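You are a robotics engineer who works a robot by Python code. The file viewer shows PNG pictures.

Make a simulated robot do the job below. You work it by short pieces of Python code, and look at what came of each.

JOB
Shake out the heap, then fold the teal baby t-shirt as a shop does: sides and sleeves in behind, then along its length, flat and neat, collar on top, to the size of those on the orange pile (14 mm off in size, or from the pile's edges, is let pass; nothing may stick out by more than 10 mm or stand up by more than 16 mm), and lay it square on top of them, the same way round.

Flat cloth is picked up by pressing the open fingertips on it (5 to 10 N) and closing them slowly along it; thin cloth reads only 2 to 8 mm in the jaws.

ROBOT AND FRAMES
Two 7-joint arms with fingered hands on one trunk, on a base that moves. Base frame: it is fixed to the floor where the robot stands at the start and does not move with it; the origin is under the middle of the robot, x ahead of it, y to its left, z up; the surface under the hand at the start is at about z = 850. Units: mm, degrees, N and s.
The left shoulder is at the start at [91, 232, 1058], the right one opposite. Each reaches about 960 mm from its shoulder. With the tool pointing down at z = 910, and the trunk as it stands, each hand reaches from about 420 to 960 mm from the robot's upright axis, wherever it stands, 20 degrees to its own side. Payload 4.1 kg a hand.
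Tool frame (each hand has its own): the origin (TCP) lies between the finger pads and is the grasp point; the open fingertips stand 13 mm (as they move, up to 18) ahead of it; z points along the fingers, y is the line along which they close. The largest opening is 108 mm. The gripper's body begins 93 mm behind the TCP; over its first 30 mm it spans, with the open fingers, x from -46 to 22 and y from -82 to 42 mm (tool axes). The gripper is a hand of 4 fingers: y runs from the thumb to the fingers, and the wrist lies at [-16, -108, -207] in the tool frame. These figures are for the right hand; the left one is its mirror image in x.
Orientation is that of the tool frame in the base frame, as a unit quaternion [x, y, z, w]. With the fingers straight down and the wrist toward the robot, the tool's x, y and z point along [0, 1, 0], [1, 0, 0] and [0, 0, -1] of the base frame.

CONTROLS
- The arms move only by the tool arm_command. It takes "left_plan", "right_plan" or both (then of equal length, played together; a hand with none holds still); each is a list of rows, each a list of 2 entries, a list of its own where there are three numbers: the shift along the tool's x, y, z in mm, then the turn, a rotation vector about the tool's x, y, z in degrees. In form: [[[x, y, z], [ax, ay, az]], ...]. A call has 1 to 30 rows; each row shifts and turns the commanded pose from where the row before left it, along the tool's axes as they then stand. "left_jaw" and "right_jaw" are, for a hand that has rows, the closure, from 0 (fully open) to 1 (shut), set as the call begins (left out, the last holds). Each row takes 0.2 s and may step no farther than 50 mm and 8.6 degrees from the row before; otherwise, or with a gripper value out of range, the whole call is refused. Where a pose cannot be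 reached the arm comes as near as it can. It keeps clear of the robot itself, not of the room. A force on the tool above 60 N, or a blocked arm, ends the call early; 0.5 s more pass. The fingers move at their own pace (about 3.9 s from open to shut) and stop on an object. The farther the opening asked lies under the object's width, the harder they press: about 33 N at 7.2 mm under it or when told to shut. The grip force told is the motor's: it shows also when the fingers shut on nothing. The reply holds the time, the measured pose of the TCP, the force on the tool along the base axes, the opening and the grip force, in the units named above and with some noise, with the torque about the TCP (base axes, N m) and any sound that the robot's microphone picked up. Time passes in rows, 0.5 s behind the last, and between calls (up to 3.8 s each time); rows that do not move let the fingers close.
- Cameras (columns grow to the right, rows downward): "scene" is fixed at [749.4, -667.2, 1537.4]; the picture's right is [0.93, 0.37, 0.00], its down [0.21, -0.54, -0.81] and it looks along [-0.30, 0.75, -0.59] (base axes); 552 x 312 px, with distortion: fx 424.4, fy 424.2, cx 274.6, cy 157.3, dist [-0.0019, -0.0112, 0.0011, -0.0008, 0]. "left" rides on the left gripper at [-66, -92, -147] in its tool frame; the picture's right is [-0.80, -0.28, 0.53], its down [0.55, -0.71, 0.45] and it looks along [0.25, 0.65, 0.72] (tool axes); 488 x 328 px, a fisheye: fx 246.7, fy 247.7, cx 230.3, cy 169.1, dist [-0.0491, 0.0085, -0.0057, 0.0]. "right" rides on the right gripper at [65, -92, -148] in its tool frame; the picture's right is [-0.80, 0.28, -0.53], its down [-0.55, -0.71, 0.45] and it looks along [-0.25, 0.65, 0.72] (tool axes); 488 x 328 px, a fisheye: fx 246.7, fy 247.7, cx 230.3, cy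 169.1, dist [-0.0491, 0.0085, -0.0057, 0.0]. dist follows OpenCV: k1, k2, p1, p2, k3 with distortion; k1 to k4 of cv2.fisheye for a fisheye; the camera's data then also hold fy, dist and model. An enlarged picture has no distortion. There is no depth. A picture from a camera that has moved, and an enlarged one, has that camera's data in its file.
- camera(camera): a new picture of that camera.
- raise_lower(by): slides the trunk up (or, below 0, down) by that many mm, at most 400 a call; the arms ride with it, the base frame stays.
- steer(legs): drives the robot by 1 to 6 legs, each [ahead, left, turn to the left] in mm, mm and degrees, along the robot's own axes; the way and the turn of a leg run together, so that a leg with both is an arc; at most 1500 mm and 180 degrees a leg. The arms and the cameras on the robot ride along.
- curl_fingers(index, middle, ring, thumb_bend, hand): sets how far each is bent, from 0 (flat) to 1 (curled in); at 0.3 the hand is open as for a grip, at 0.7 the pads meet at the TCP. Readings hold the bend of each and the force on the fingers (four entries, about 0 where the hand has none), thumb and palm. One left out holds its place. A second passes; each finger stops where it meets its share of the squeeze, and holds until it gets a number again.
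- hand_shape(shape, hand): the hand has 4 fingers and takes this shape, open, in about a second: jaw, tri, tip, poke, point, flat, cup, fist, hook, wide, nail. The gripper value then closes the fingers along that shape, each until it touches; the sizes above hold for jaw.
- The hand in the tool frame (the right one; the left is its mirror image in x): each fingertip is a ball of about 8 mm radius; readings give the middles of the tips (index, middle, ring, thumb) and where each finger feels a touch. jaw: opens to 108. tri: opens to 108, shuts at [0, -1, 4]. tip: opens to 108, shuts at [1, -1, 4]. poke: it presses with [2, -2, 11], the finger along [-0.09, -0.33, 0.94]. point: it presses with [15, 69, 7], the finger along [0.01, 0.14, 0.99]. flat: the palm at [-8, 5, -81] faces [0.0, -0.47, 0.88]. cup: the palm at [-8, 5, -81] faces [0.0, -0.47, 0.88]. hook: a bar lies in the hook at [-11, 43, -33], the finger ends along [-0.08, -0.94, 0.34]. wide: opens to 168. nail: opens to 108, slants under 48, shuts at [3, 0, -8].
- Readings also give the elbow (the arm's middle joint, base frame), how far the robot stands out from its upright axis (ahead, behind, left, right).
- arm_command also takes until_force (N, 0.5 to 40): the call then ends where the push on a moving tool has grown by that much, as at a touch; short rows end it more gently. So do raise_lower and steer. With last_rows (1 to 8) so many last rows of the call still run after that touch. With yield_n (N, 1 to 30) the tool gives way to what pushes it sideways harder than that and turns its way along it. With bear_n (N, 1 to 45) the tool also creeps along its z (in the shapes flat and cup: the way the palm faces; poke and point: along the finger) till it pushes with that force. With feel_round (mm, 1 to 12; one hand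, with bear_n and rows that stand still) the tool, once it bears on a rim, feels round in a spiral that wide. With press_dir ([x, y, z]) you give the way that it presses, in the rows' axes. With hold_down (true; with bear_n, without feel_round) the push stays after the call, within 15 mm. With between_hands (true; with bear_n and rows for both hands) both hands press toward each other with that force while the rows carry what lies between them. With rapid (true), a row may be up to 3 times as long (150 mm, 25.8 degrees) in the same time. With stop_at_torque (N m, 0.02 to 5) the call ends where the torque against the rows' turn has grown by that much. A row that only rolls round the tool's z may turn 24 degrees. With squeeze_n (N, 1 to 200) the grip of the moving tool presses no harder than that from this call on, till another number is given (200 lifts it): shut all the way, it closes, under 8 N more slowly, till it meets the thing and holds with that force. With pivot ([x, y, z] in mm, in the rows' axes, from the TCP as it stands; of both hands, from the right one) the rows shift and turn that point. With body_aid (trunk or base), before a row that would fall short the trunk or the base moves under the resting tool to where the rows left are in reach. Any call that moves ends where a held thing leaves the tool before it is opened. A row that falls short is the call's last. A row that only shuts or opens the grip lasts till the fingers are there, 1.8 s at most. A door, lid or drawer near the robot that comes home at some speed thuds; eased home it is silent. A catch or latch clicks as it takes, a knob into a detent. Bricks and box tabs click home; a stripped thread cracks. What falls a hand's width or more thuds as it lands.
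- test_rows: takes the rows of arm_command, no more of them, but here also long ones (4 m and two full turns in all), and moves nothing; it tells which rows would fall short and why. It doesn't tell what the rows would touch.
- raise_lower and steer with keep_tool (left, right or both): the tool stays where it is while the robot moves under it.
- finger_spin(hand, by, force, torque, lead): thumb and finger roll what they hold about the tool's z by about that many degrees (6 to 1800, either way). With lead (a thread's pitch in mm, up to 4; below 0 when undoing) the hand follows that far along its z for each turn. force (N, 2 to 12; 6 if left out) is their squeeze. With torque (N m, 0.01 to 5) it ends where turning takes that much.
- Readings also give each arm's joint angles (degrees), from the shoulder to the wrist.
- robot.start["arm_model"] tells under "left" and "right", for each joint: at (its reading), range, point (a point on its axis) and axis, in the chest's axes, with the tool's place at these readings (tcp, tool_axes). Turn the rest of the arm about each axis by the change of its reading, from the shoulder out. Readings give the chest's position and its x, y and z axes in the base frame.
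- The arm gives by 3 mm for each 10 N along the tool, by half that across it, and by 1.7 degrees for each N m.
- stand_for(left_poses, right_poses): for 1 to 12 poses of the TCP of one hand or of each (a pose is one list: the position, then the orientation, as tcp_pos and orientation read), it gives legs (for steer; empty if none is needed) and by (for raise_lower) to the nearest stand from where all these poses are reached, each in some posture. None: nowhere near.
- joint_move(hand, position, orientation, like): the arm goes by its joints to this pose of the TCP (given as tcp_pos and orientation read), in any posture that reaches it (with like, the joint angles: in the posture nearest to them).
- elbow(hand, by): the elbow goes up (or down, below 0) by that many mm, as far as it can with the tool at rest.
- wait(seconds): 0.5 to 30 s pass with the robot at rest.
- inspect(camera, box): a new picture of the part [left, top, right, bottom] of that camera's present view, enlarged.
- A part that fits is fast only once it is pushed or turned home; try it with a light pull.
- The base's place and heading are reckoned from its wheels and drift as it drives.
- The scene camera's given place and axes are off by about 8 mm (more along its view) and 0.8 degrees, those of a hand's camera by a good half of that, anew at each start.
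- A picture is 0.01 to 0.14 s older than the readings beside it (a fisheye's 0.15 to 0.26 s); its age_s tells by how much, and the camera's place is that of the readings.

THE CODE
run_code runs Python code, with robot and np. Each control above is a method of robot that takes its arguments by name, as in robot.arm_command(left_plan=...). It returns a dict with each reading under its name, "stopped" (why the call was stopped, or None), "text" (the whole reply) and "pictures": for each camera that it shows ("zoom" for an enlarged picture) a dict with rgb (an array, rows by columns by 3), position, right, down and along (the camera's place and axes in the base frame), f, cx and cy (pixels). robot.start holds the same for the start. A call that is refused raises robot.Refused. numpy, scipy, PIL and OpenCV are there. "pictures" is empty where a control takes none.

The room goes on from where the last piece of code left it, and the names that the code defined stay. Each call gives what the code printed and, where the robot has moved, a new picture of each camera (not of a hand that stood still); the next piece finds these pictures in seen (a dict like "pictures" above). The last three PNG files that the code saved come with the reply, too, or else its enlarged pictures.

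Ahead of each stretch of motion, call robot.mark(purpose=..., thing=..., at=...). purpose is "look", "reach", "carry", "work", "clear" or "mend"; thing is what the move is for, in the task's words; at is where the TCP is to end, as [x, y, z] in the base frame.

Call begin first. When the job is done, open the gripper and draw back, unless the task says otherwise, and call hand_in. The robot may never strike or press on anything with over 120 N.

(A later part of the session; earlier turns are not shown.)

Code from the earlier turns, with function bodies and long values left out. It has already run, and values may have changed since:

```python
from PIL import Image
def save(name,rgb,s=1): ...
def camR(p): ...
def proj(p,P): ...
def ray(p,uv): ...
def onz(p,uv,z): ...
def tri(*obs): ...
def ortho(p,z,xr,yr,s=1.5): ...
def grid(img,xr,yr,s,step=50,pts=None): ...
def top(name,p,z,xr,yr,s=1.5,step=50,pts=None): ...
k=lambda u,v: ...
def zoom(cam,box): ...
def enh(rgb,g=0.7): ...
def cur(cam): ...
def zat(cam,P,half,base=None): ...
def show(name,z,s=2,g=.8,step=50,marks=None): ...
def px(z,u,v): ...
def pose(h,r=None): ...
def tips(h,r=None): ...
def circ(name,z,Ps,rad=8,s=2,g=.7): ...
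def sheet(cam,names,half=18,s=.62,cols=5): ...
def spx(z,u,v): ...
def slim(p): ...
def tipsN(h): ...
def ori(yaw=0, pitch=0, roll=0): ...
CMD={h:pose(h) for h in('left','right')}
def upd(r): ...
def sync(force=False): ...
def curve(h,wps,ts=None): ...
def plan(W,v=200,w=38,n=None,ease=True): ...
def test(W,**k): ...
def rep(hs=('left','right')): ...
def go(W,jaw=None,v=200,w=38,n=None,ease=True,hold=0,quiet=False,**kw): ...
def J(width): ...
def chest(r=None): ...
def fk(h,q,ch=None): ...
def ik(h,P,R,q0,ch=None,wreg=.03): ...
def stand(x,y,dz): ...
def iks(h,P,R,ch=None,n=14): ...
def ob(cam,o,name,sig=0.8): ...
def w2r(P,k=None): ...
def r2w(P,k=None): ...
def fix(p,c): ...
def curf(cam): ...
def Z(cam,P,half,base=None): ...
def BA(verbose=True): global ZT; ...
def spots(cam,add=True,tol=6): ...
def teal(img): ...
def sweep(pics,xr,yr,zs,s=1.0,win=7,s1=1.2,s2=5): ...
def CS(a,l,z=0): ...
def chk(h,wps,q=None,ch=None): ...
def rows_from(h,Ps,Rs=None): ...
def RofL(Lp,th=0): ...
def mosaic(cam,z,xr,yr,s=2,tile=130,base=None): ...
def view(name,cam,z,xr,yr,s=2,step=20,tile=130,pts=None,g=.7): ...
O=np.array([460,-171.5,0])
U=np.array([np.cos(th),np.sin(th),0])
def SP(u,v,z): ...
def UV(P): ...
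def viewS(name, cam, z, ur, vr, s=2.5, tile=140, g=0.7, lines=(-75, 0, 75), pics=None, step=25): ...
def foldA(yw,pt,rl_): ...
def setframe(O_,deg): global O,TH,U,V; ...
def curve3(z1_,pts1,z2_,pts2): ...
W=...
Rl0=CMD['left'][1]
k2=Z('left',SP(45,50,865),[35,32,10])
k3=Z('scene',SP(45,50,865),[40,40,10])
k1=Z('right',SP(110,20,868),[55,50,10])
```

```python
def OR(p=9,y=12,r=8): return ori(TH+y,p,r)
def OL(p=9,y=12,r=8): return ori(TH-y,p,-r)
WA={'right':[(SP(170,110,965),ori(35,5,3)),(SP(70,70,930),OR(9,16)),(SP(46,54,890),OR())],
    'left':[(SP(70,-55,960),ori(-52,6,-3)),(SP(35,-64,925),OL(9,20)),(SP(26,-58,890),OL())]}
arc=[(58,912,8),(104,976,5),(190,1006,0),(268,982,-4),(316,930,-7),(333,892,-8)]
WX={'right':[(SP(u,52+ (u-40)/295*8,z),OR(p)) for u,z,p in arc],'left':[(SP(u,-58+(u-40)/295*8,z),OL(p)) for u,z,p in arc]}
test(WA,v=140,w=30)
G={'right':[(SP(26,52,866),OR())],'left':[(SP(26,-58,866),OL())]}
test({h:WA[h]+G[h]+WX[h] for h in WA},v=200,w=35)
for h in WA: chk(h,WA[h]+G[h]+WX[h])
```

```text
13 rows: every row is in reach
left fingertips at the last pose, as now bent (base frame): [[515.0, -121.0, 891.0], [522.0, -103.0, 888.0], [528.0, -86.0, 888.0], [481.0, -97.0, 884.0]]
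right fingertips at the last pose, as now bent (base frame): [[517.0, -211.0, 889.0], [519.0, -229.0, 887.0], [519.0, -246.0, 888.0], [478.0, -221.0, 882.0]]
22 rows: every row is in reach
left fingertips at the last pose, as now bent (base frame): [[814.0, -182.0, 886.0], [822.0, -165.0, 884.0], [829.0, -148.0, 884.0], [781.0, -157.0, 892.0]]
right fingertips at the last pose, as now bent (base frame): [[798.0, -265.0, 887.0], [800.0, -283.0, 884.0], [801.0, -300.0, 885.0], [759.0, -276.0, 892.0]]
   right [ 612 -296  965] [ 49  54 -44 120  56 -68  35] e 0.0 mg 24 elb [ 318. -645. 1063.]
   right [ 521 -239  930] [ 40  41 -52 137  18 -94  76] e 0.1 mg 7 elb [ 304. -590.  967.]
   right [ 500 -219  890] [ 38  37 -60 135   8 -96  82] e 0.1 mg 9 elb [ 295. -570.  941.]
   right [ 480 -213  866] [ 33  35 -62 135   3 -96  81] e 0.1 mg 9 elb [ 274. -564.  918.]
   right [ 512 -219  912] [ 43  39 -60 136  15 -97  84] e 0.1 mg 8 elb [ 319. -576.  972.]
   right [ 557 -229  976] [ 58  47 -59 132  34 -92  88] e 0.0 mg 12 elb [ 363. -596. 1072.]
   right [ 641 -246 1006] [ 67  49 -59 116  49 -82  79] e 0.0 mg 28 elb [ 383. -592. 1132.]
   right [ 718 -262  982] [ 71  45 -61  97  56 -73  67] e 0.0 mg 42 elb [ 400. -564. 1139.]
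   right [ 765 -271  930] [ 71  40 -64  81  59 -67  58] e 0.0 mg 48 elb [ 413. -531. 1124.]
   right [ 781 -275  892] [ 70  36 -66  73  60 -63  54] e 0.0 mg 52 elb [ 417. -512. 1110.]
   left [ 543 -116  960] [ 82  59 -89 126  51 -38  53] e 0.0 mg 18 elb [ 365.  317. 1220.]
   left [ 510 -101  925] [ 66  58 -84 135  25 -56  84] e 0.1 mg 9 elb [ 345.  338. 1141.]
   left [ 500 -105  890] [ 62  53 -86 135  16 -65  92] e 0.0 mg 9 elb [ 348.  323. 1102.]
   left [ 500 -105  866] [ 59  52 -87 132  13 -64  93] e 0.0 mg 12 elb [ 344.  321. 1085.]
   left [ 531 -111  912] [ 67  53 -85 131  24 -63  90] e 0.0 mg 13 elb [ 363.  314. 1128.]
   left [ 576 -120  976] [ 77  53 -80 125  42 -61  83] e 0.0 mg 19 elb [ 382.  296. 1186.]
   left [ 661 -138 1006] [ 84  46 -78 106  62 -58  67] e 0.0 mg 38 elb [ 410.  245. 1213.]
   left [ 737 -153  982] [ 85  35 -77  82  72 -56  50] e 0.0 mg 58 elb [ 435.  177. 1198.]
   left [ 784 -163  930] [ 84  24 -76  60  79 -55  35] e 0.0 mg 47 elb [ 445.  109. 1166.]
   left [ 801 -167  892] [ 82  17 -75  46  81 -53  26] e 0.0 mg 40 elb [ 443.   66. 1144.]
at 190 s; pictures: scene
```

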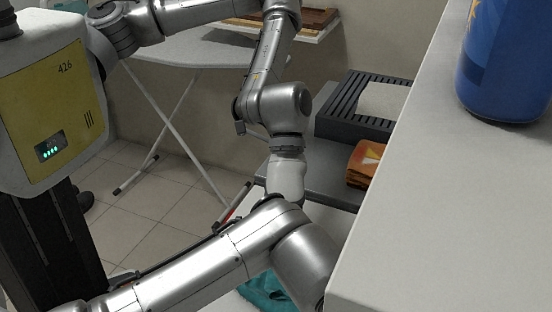

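```python
robot.mark(purpose='reach',thing='teal t-shirt, both shoulders',at=SP(26,52,866).tolist())
WA['right'][-1]=(SP(47,58,893),OR()); WA['left'][-1]=(SP(26,-62,905),OL())
r=go(WA,v=140,w=30,jaw={'left':J(30),'right':J(30)},quiet=True)
r=go({'right':[(SP(40,55,876),OR(4)),(SP(30,50,871),OR(3)),(SP(20,45,871),OR(3)),(SP(20,48,895),OR())]},v=40,hold=1)
viewS('a.png','right',860,(-15,130),(-100,100),4.5,tile=75,step=10)
viewS('b.png','left',860,(-15,130),(-100,100),4.5,tile=75,step=10)
k3=Z('scene',SP(35,45,865),[40,40,10]); show('c.png',k3,1.6,.6)
```

```text
["left joints allow a turn about the tool's z of: [260.0, -80.0]", "right joints allow a turn about the tool's z of: [20.0, -90.0]"]
t 195.5 err {'right': 2.1}
right [ 473.5 -209.2  894.4] F [-1.0, 0.1, -0.6] w 30.0 g 0.1 ff [0.0, 0.0, 0.1, 0.0, 0.0, 0.0] elb [306.0, -573.0, 957.0] q [41, 38, -66, 140, 7, -100, 88]
["right joints allow a turn about the tool's z of: [20.0, -90.0]"]
at 196 s; pictures: scene, right, left, a.png, b.png, c.png
```

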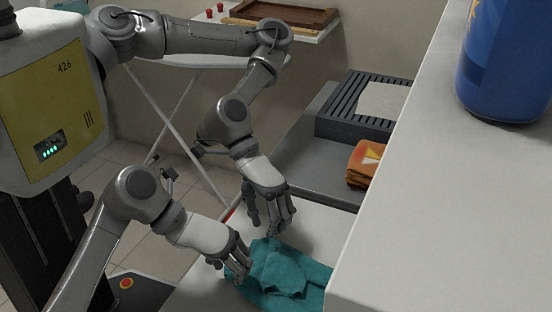

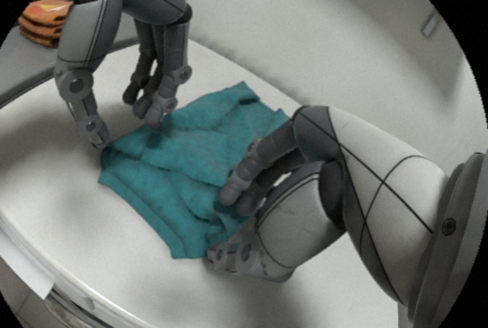

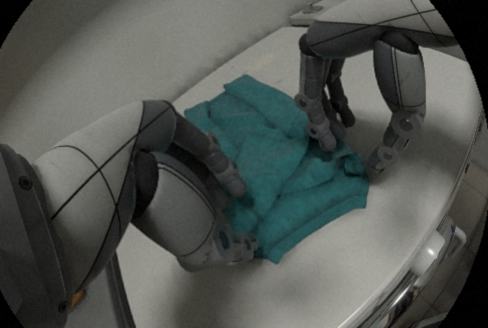

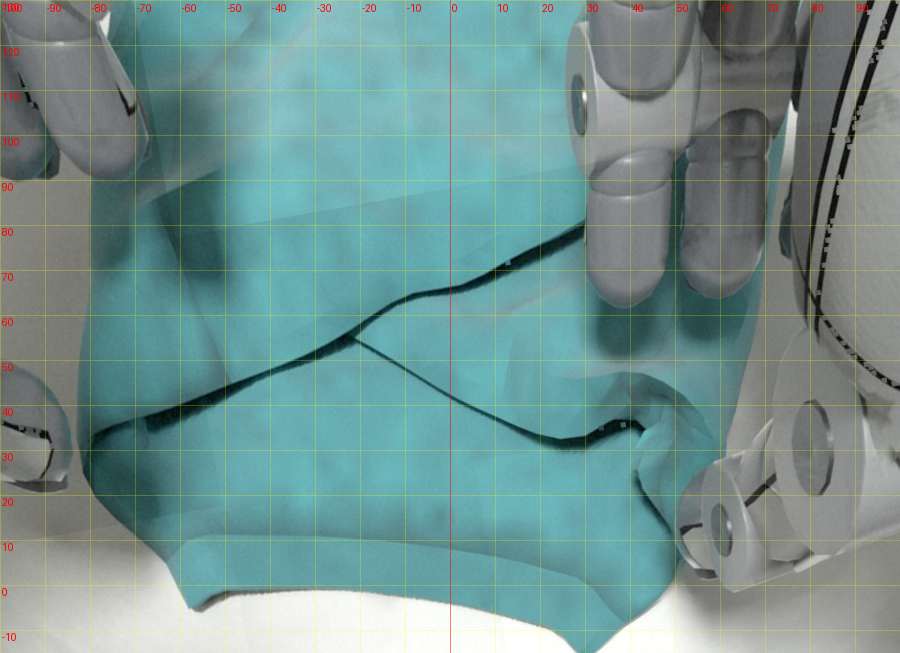

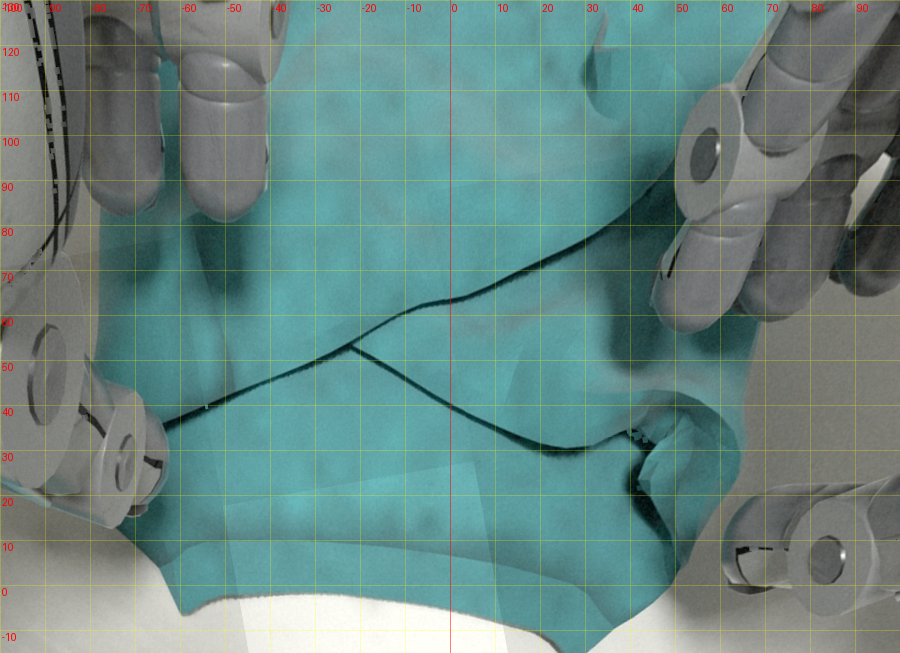

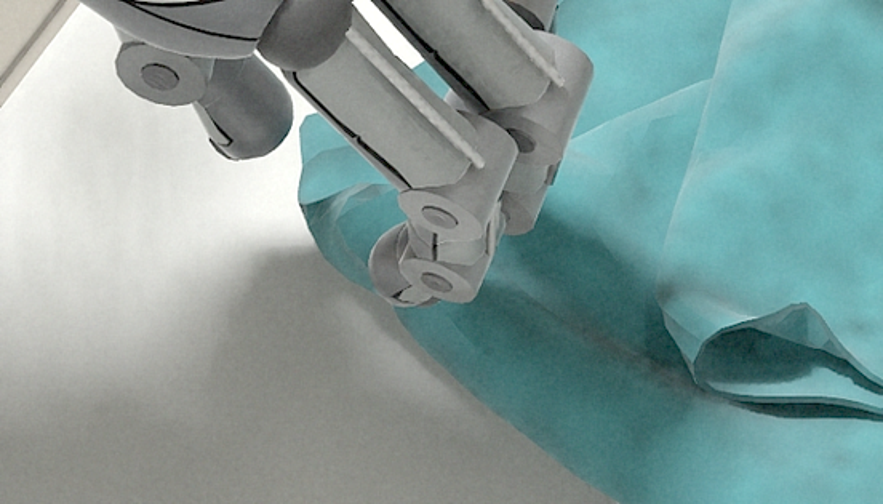

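```python
viewS('a.png','right',858,(-30,370),(-120,120),2.6,tile=110)
viewS('b.png','left',858,(-30,370),(-120,120),2.6,tile=110)
viewS('c.png','scene',858,(-30,200),(-120,120),3,tile=120)
```

```text
at 196 s; pictures: a.png, b.png, c.png
```

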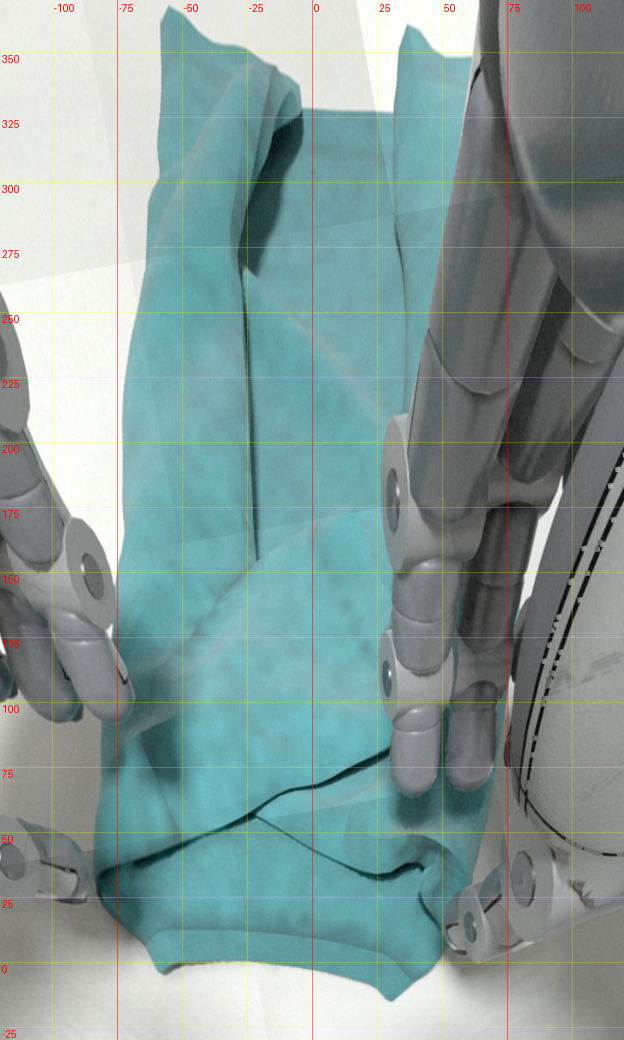

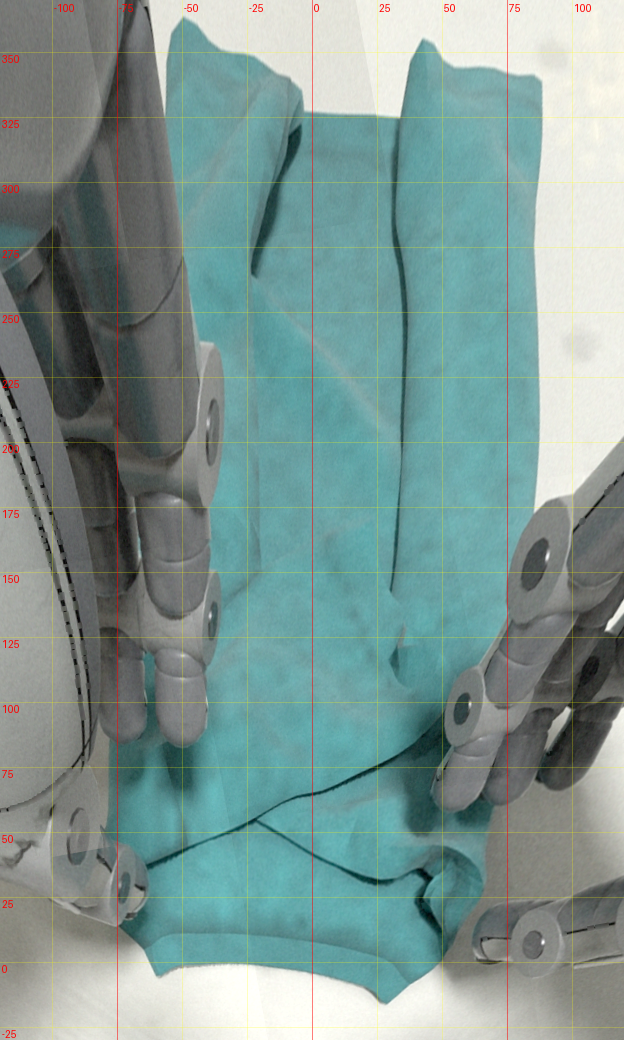

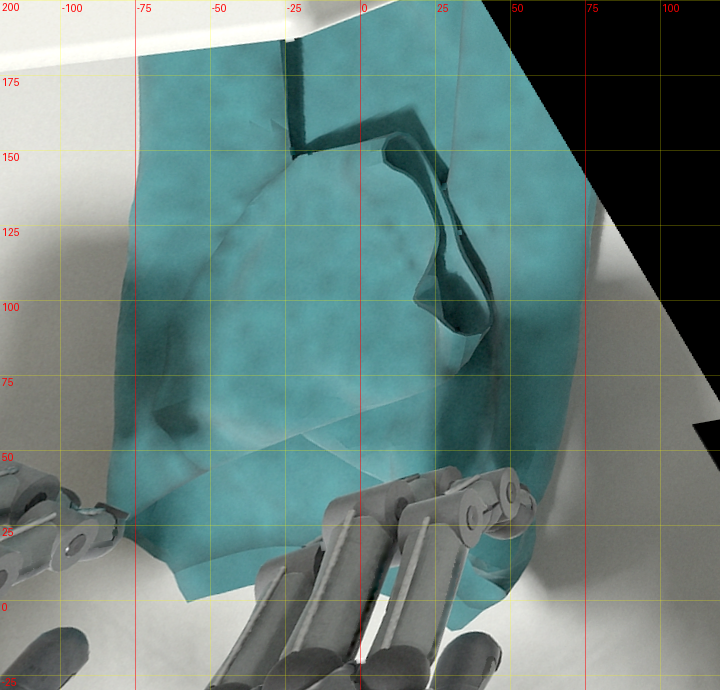

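```python
setframe(SP(-7,-11,0),-14.5); print(O)
GR,GL=SP(24,53,866),SP(24,-54,866)
W={'right':[(GR+[0,0,16],OR()),(GR,OR())],'left':[(GL+[0,0,18],OL()),(GL,OL())]}
test(W); r=go(W,v=50,hold=2)
print([UV(t) for t in tips('left')],[UV(t) for t in tips('right')])
k1=Z('right',SP(24,0,860),[40,80,10]); show('a.png',k1,1.8,.55)
k2=Z('left',SP(24,0,860),[40,80,10]); show('b.png',k2,1.8,.55)
```

```text
[ 459.03605783 -145.36235714    0.        ]
2 rows: every row is in reach
left fingertips at the last pose, as now bent (base frame): [[512.0, -117.0, 867.0], [521.0, -101.0, 865.0], [528.0, -84.0, 865.0], [475.0, -89.0, 860.0]]
right fingertips at the last pose, as now bent (base frame): [[490.0, -197.0, 865.0], [490.0, -215.0, 863.0], [489.0, -232.0, 865.0], [445.0, -203.0, 858.0]]
t 197.0 err {'right': 2.6, 'left': 1.1}
right [ 466.8 -203.8  866.8] F [-1.1, -2.5, 4.2] w 30.3 g 0.1 ff [0.0, 0.0, 0.0, 0.0, 3.5, 0.0] elb [296.0, -557.0, 936.0] q [38, 35, -70, 137, 2, -102, 91]
left [495.  -99.2 866.7] F [-0.1, 1.5, 0.6] w 30.6 g 0.2 ff [0.0, 0.0, 0.0, 0.0, 0.6, 0.1] elb [333.0, 333.0, 1092.0] q [59, 55, -87, 133, 13, -59, 88]
["left joints allow a turn about the tool's z of: [250.0, -60.0]", "right joints allow a turn about the tool's z of: [20.0, -100.0]"]
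[(44.6, -40.5, 868.0), (47.8, -58.1, 865.0), (51.7, -75.8, 865.4), (0.5, -58.1, 860.7)] [(42.8, 42.5, 868.0), (47.6, 60.0, 865.2), (50.1, 75.9, 867.1), (0.2, 59.8, 860.0)]
at 197 s; pictures: scene, right, left, a.png, b.png
```

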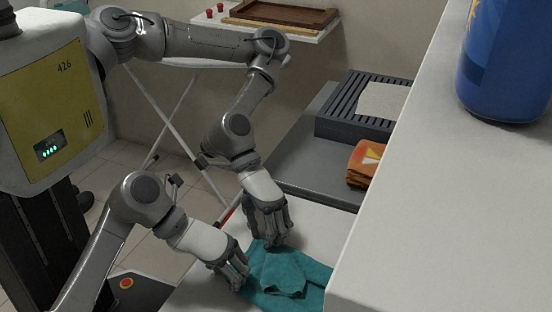

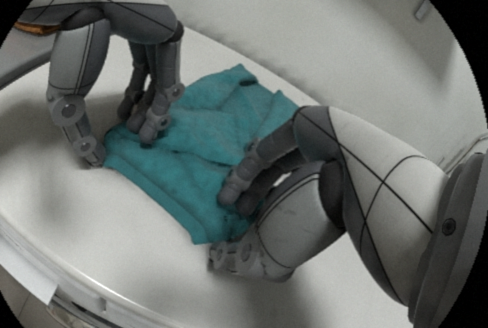

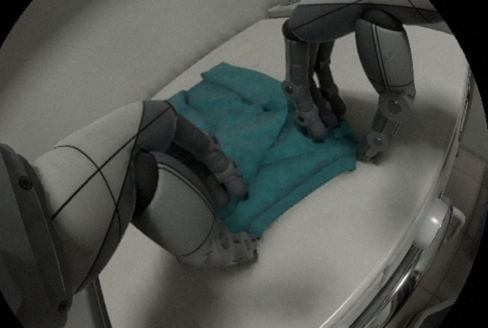

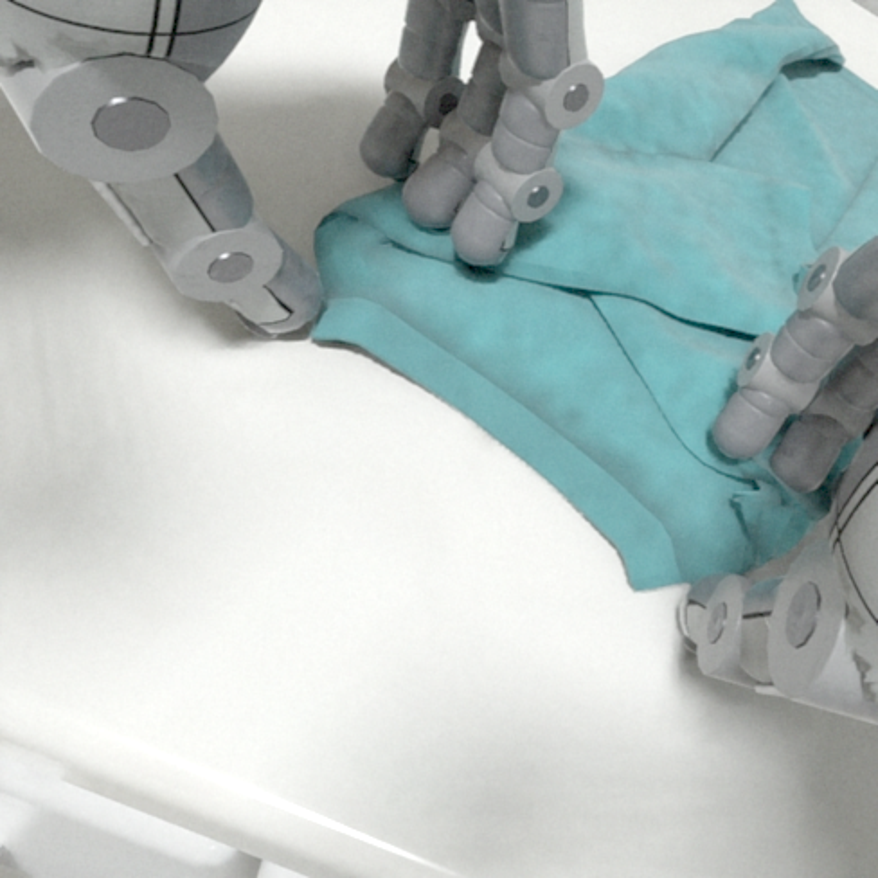

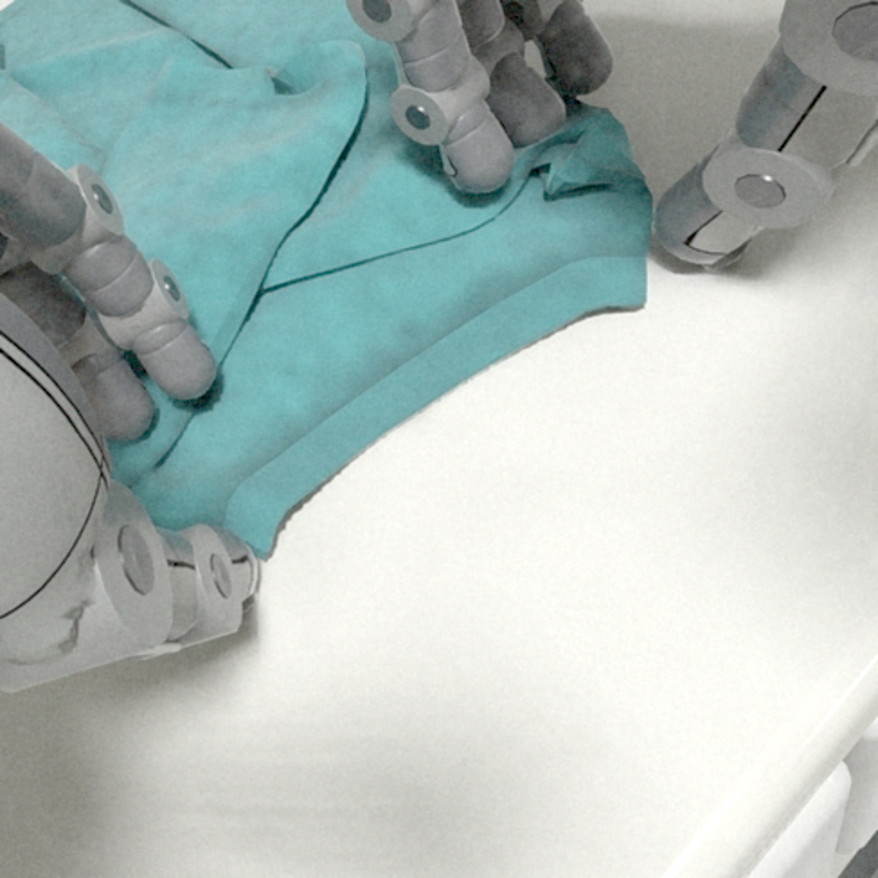

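```python
seq=[(1,0,8),(3,-.3,7),(5,-.8,6),(7,-1.2,5),(9,-1.5,5),(10,-1.5,5),(10,-1.5,5),(10,-1.5,5)]
yl=OL().apply([0,1,0])*[1,1,0]; yr=OR().apply([0,1,0])*[1,1,0]
rl,el_=rows_from('left',[GL+yl*a+[0,0,z-.5] for a,z,p in seq],[OL(p) for a,z,p in seq]); rr,er_=rows_from('right',[GR+yr*a+[0,0,z] for a,z,p in seq],[OR(p) for a,z,p in seq])
r=upd(robot.arm_command(left_plan=rl,right_plan=rr,left_jaw=1.0,right_jaw=1.0)); CMD['left'],CMD['right']=el_,er_; print(r['stopped']); rep()
print([UV(t) for t in tips('left')],[UV(t) for t in tips('right')])
k1=Z('right',SP(30,0,860),[40,80,10]); show('a.png',k1,1.8,.55)
k2=Z('left',SP(30,0,860),[40,80,10]); show('b.png',k2,1.8,.55)
```

```text
None
left [ 505.2 -103.3  866.4] F [1.5, 1.2, 4.3] w 0.0 g 33.2 ff [0.1, 0.0, 0.1, 0.0, 0.0, 0.0] elb [349.0, 322.0, 1113.0] q [64, 54, -88, 131, 21, -58, 87]
right [ 477.2 -204.1  865.8] F [-0.2, -0.4, 5.8] w 0.0 g 33.1 ff [0.1, 0.0, 0.0, 0.1, 0.0, 0.0] elb [304.0, -558.0, 946.0] q [40, 35, -67, 135, 8, -101, 90]
[(36.4, -40.9, 863.0), (36.4, -60.1, 861.8), (40.5, -79.0, 862.5), (30.9, -50.2, 863.2)] [(30.7, 41.4, 863.5), (41.8, 59.5, 862.6), (39.3, 78.3, 861.7), (27.2, 50.5, 861.8)]
at 200 s; pictures: scene, right, left, a.png, b.png
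```

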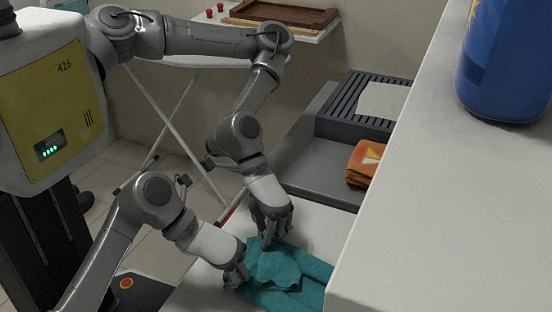

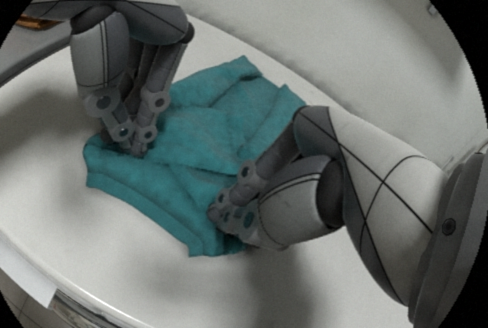

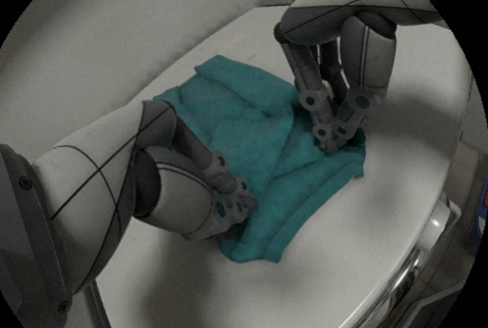

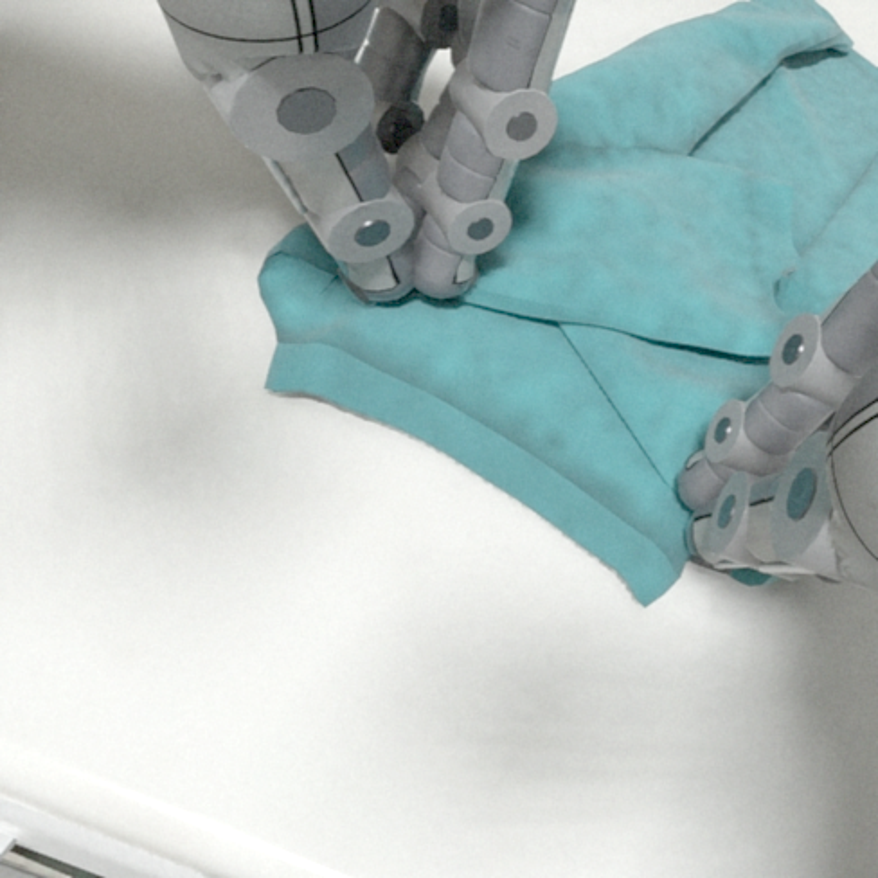

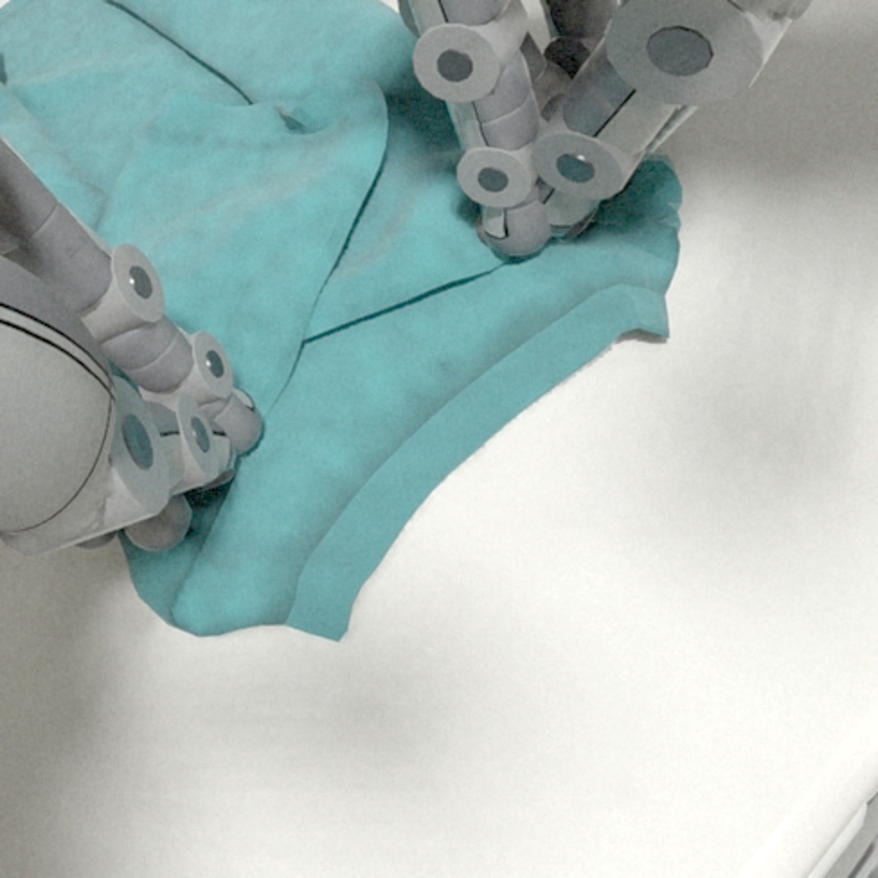

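```python
print(rep())
for h in ('left','right'):
    print(h, pose(h)[0], tips(h))
```

```text
left [ 505.2 -103.3  866.4] F [1.5, 1.2, 4.3] w 0.0 g 33.2 ff [0.1, 0.0, 0.1, 0.0, 0.0, 0.0] elb [349.0, 322.0, 1113.0] q [64, 54, -88, 131, 21, -58, 87]
right [ 477.2 -204.1  865.8] F [-0.2, -0.4, 5.8] w 0.0 g 33.1 ff [0.1, 0.0, 0.0, 0.1, 0.0, 0.0] elb [304.0, -558.0, 946.0] q [40, 35, -67, 135, 8, -101, 90]
None
left [ 505.2 -103.3  866.4] [[ 504.4934499  -114.88012176  863.04417419]
 [ 509.36802907  -96.2969063   861.75089124]
 [ 517.98213218  -79.03582361  862.45958872]
 [ 501.49806436 -104.44617701  863.18722071]]
right [ 477.2 -204.1  865.8] [[ 478.39026567 -193.13118623  863.51343224]
 [ 484.6392878  -213.45549925  862.55321225]
 [ 477.45438051 -231.02032925  861.66222723]
 [ 472.69478166 -201.05111329  861.81160464]]
at 200 s; pictures: none, as the robot has not moved
```

```python
zl=Z('left',pose('left')[0],60); zr=Z('right',pose('right')[0],60); zs=Z('scene',SP(34,0,860),130)
show('a.png',zl,1.8); show('b.png',zr,1.8); show('c.png',zs,1.8)
print(zl['rgb'].shape,zs['rgb'].shape)
```

```text
(488, 488, 3) (315, 552, 3)
at 200 s; pictures: a.png, b.png, c.png
```

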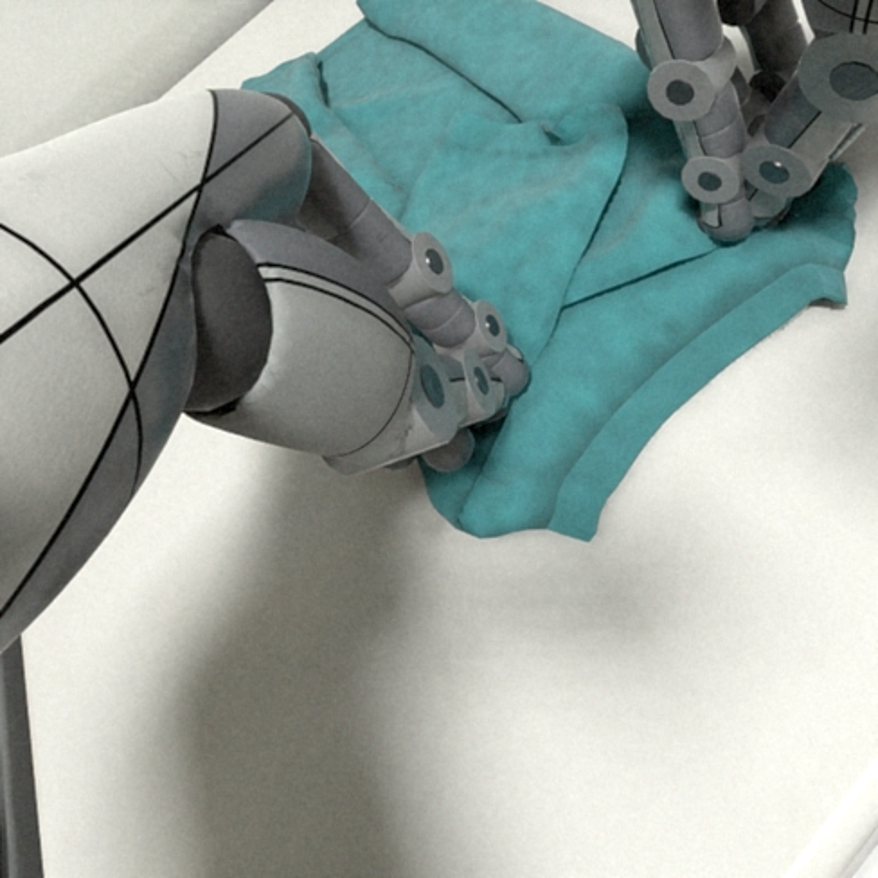

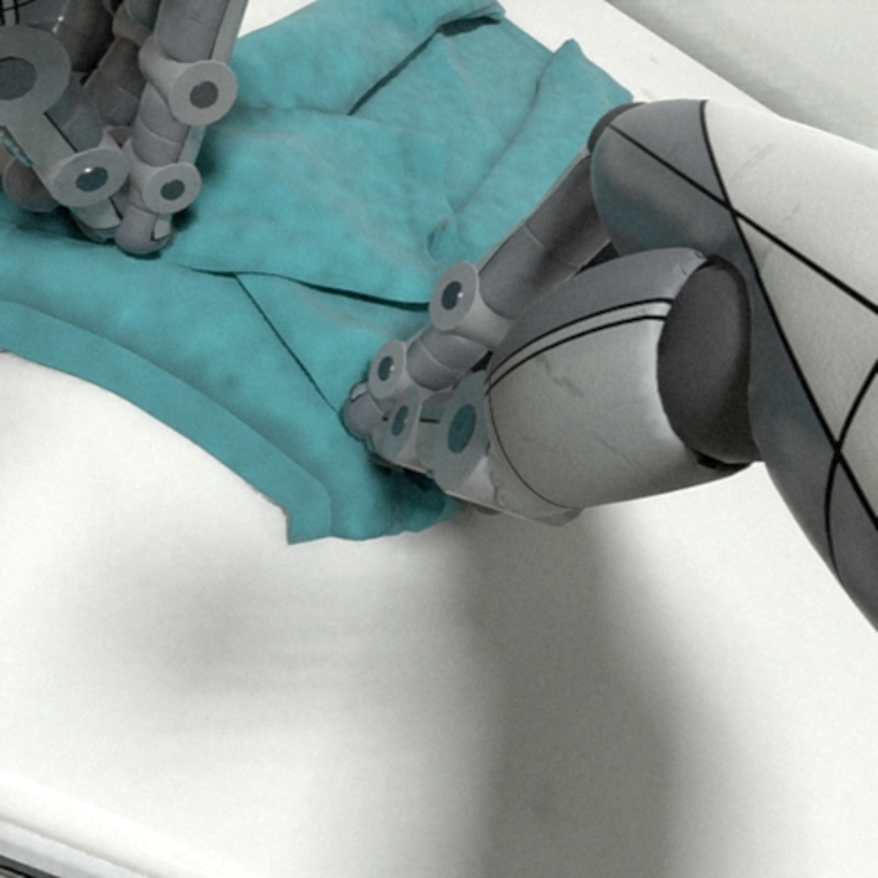

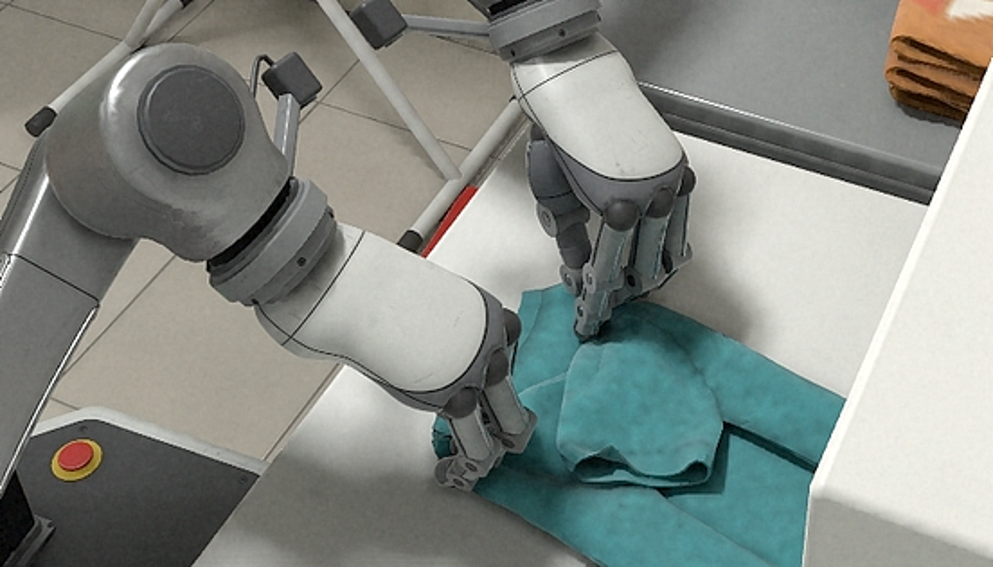

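```python
sync()
print(UV(CMD['left'][0]),UV(CMD['right'][0]))
robot.mark(purpose='work',thing='teal baby t-shirt',at=(CMD['right'][0]+[0,0,26]).tolist())
r=go({h:[(CMD[h][0]+[0,0,26]+2*U,CMD[h][1])] for h in ('left','right')},v=60)
zl=Z('left',pose('left')[0]-[0,0,15],60); zr=Z('right',pose('right')[0]-[0,0,15],60); zs=Z('scene',SP(34,0,860),130)
show('a.png',zl,1.8); show('b.png',zr,1.8); show('c.png',zs,1.8)
```

```text
(34.2, -52.3, 866.4) (32.3, 52.3, 865.8)
t 200.8 err {'left': 1.7, 'right': 2.1}
left [ 506.5 -103.7  890.8] F [0.0, 0.7, -1.6] w 0.0 g 27.8 ff [0.0, 0.0, 0.0, 0.1, 0.1, 0.0] elb [352.0, 324.0, 1130.0] q [66, 55, -87, 133, 25, -59, 87]
right [ 479.  -205.2  889.8] F [0.8, -0.9, -0.5] w 0.0 g 32.9 ff [0.0, 0.0, 0.0, 0.0, 0.0, 0.0] elb [314.0, -554.0, 954.0] q [42, 35, -64, 137, 12, -104, 90]
["left joints allow a turn about the tool's z of: [270.0, -60.0]", "right joints allow a turn about the tool's z of: [10.0, -290.0]"]
at 201 s; pictures: scene, right, left, a.png, b.png, c.png
```

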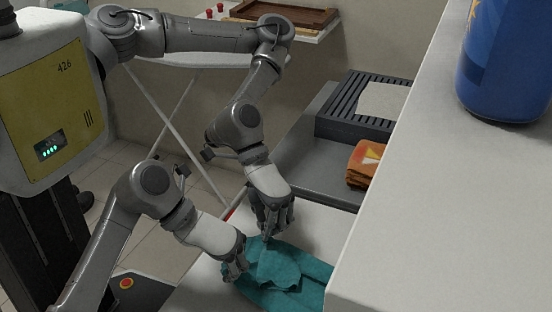

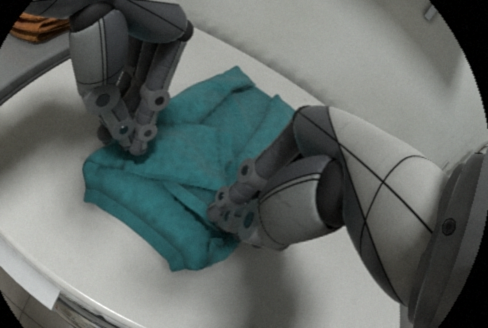

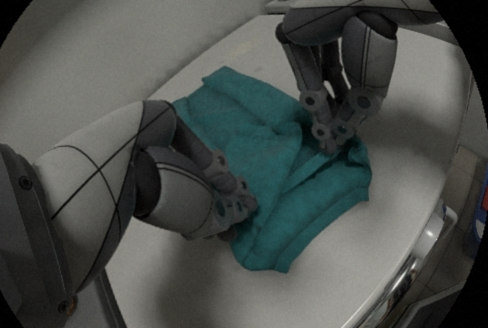

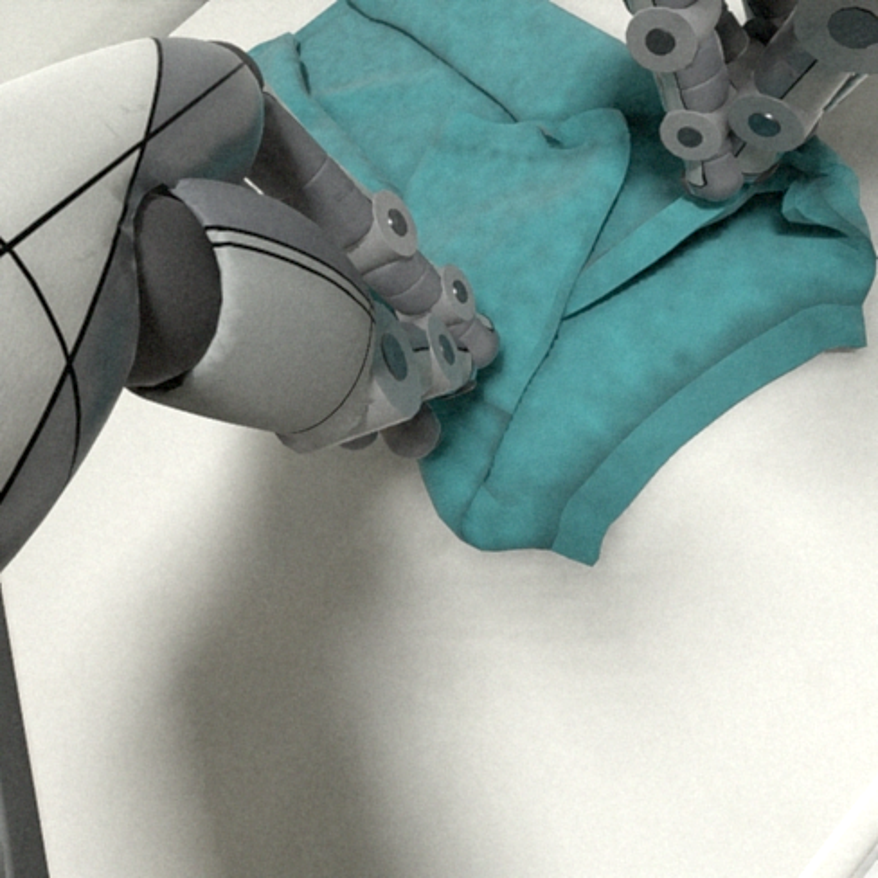

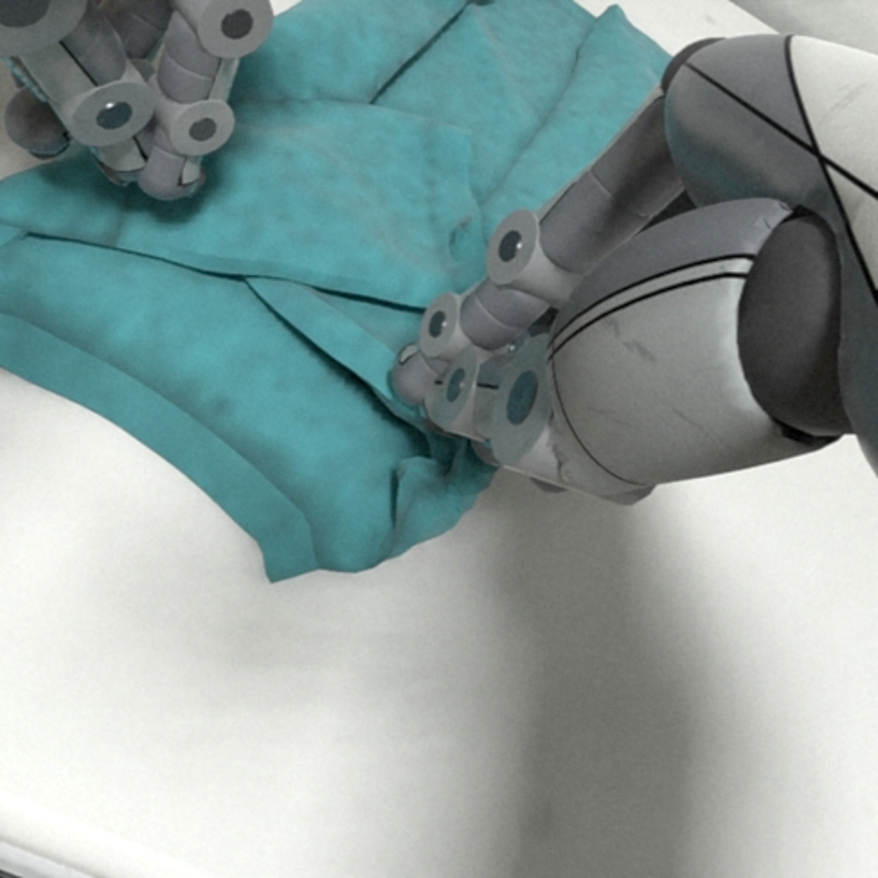

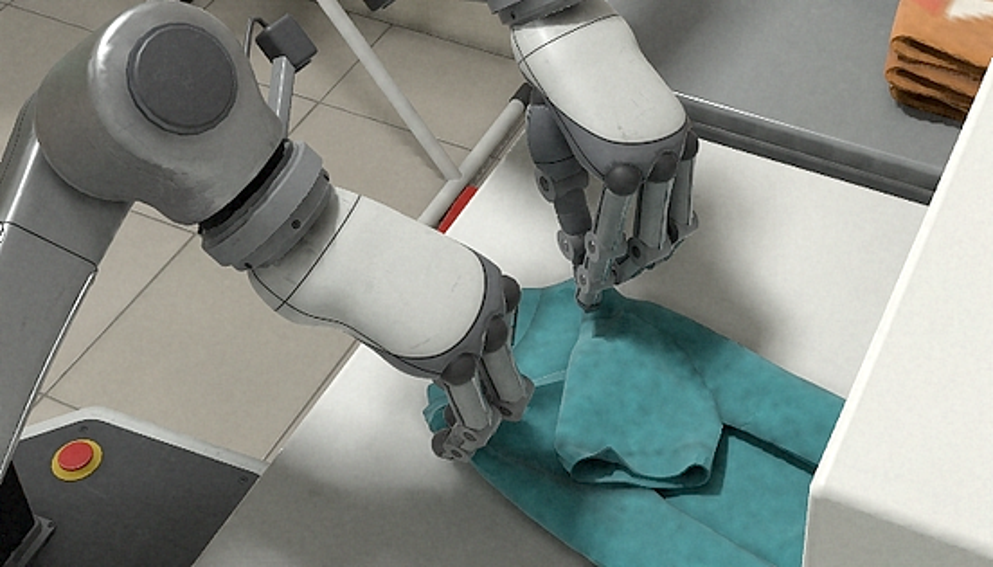

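```python
zl=Z('left',SP(25,55,865),45); zr=Z('right',SP(25,55,865),40)
show('a.png',zl,1.8); show('b.png',zr,1.8)
o1=viewS(None,'left',858,(-40,370),(-110,110),s=2); 
viewS('v1.png','left',858,(-40,370),(-110,110),s=2.2); viewS('v2.png','right',858,(-40,370),(-110,110),s=2.2)
im=Image.fromarray(np.hstack([np.array(Image.open('v1.png')),np.array(Image.open('v2.png'))])); 
show('a.png',zl,1.8); show('b.png',zr,1.8); im.save('c.png')
```

```text
at 201 s; pictures: a.png, b.png, c.png
```

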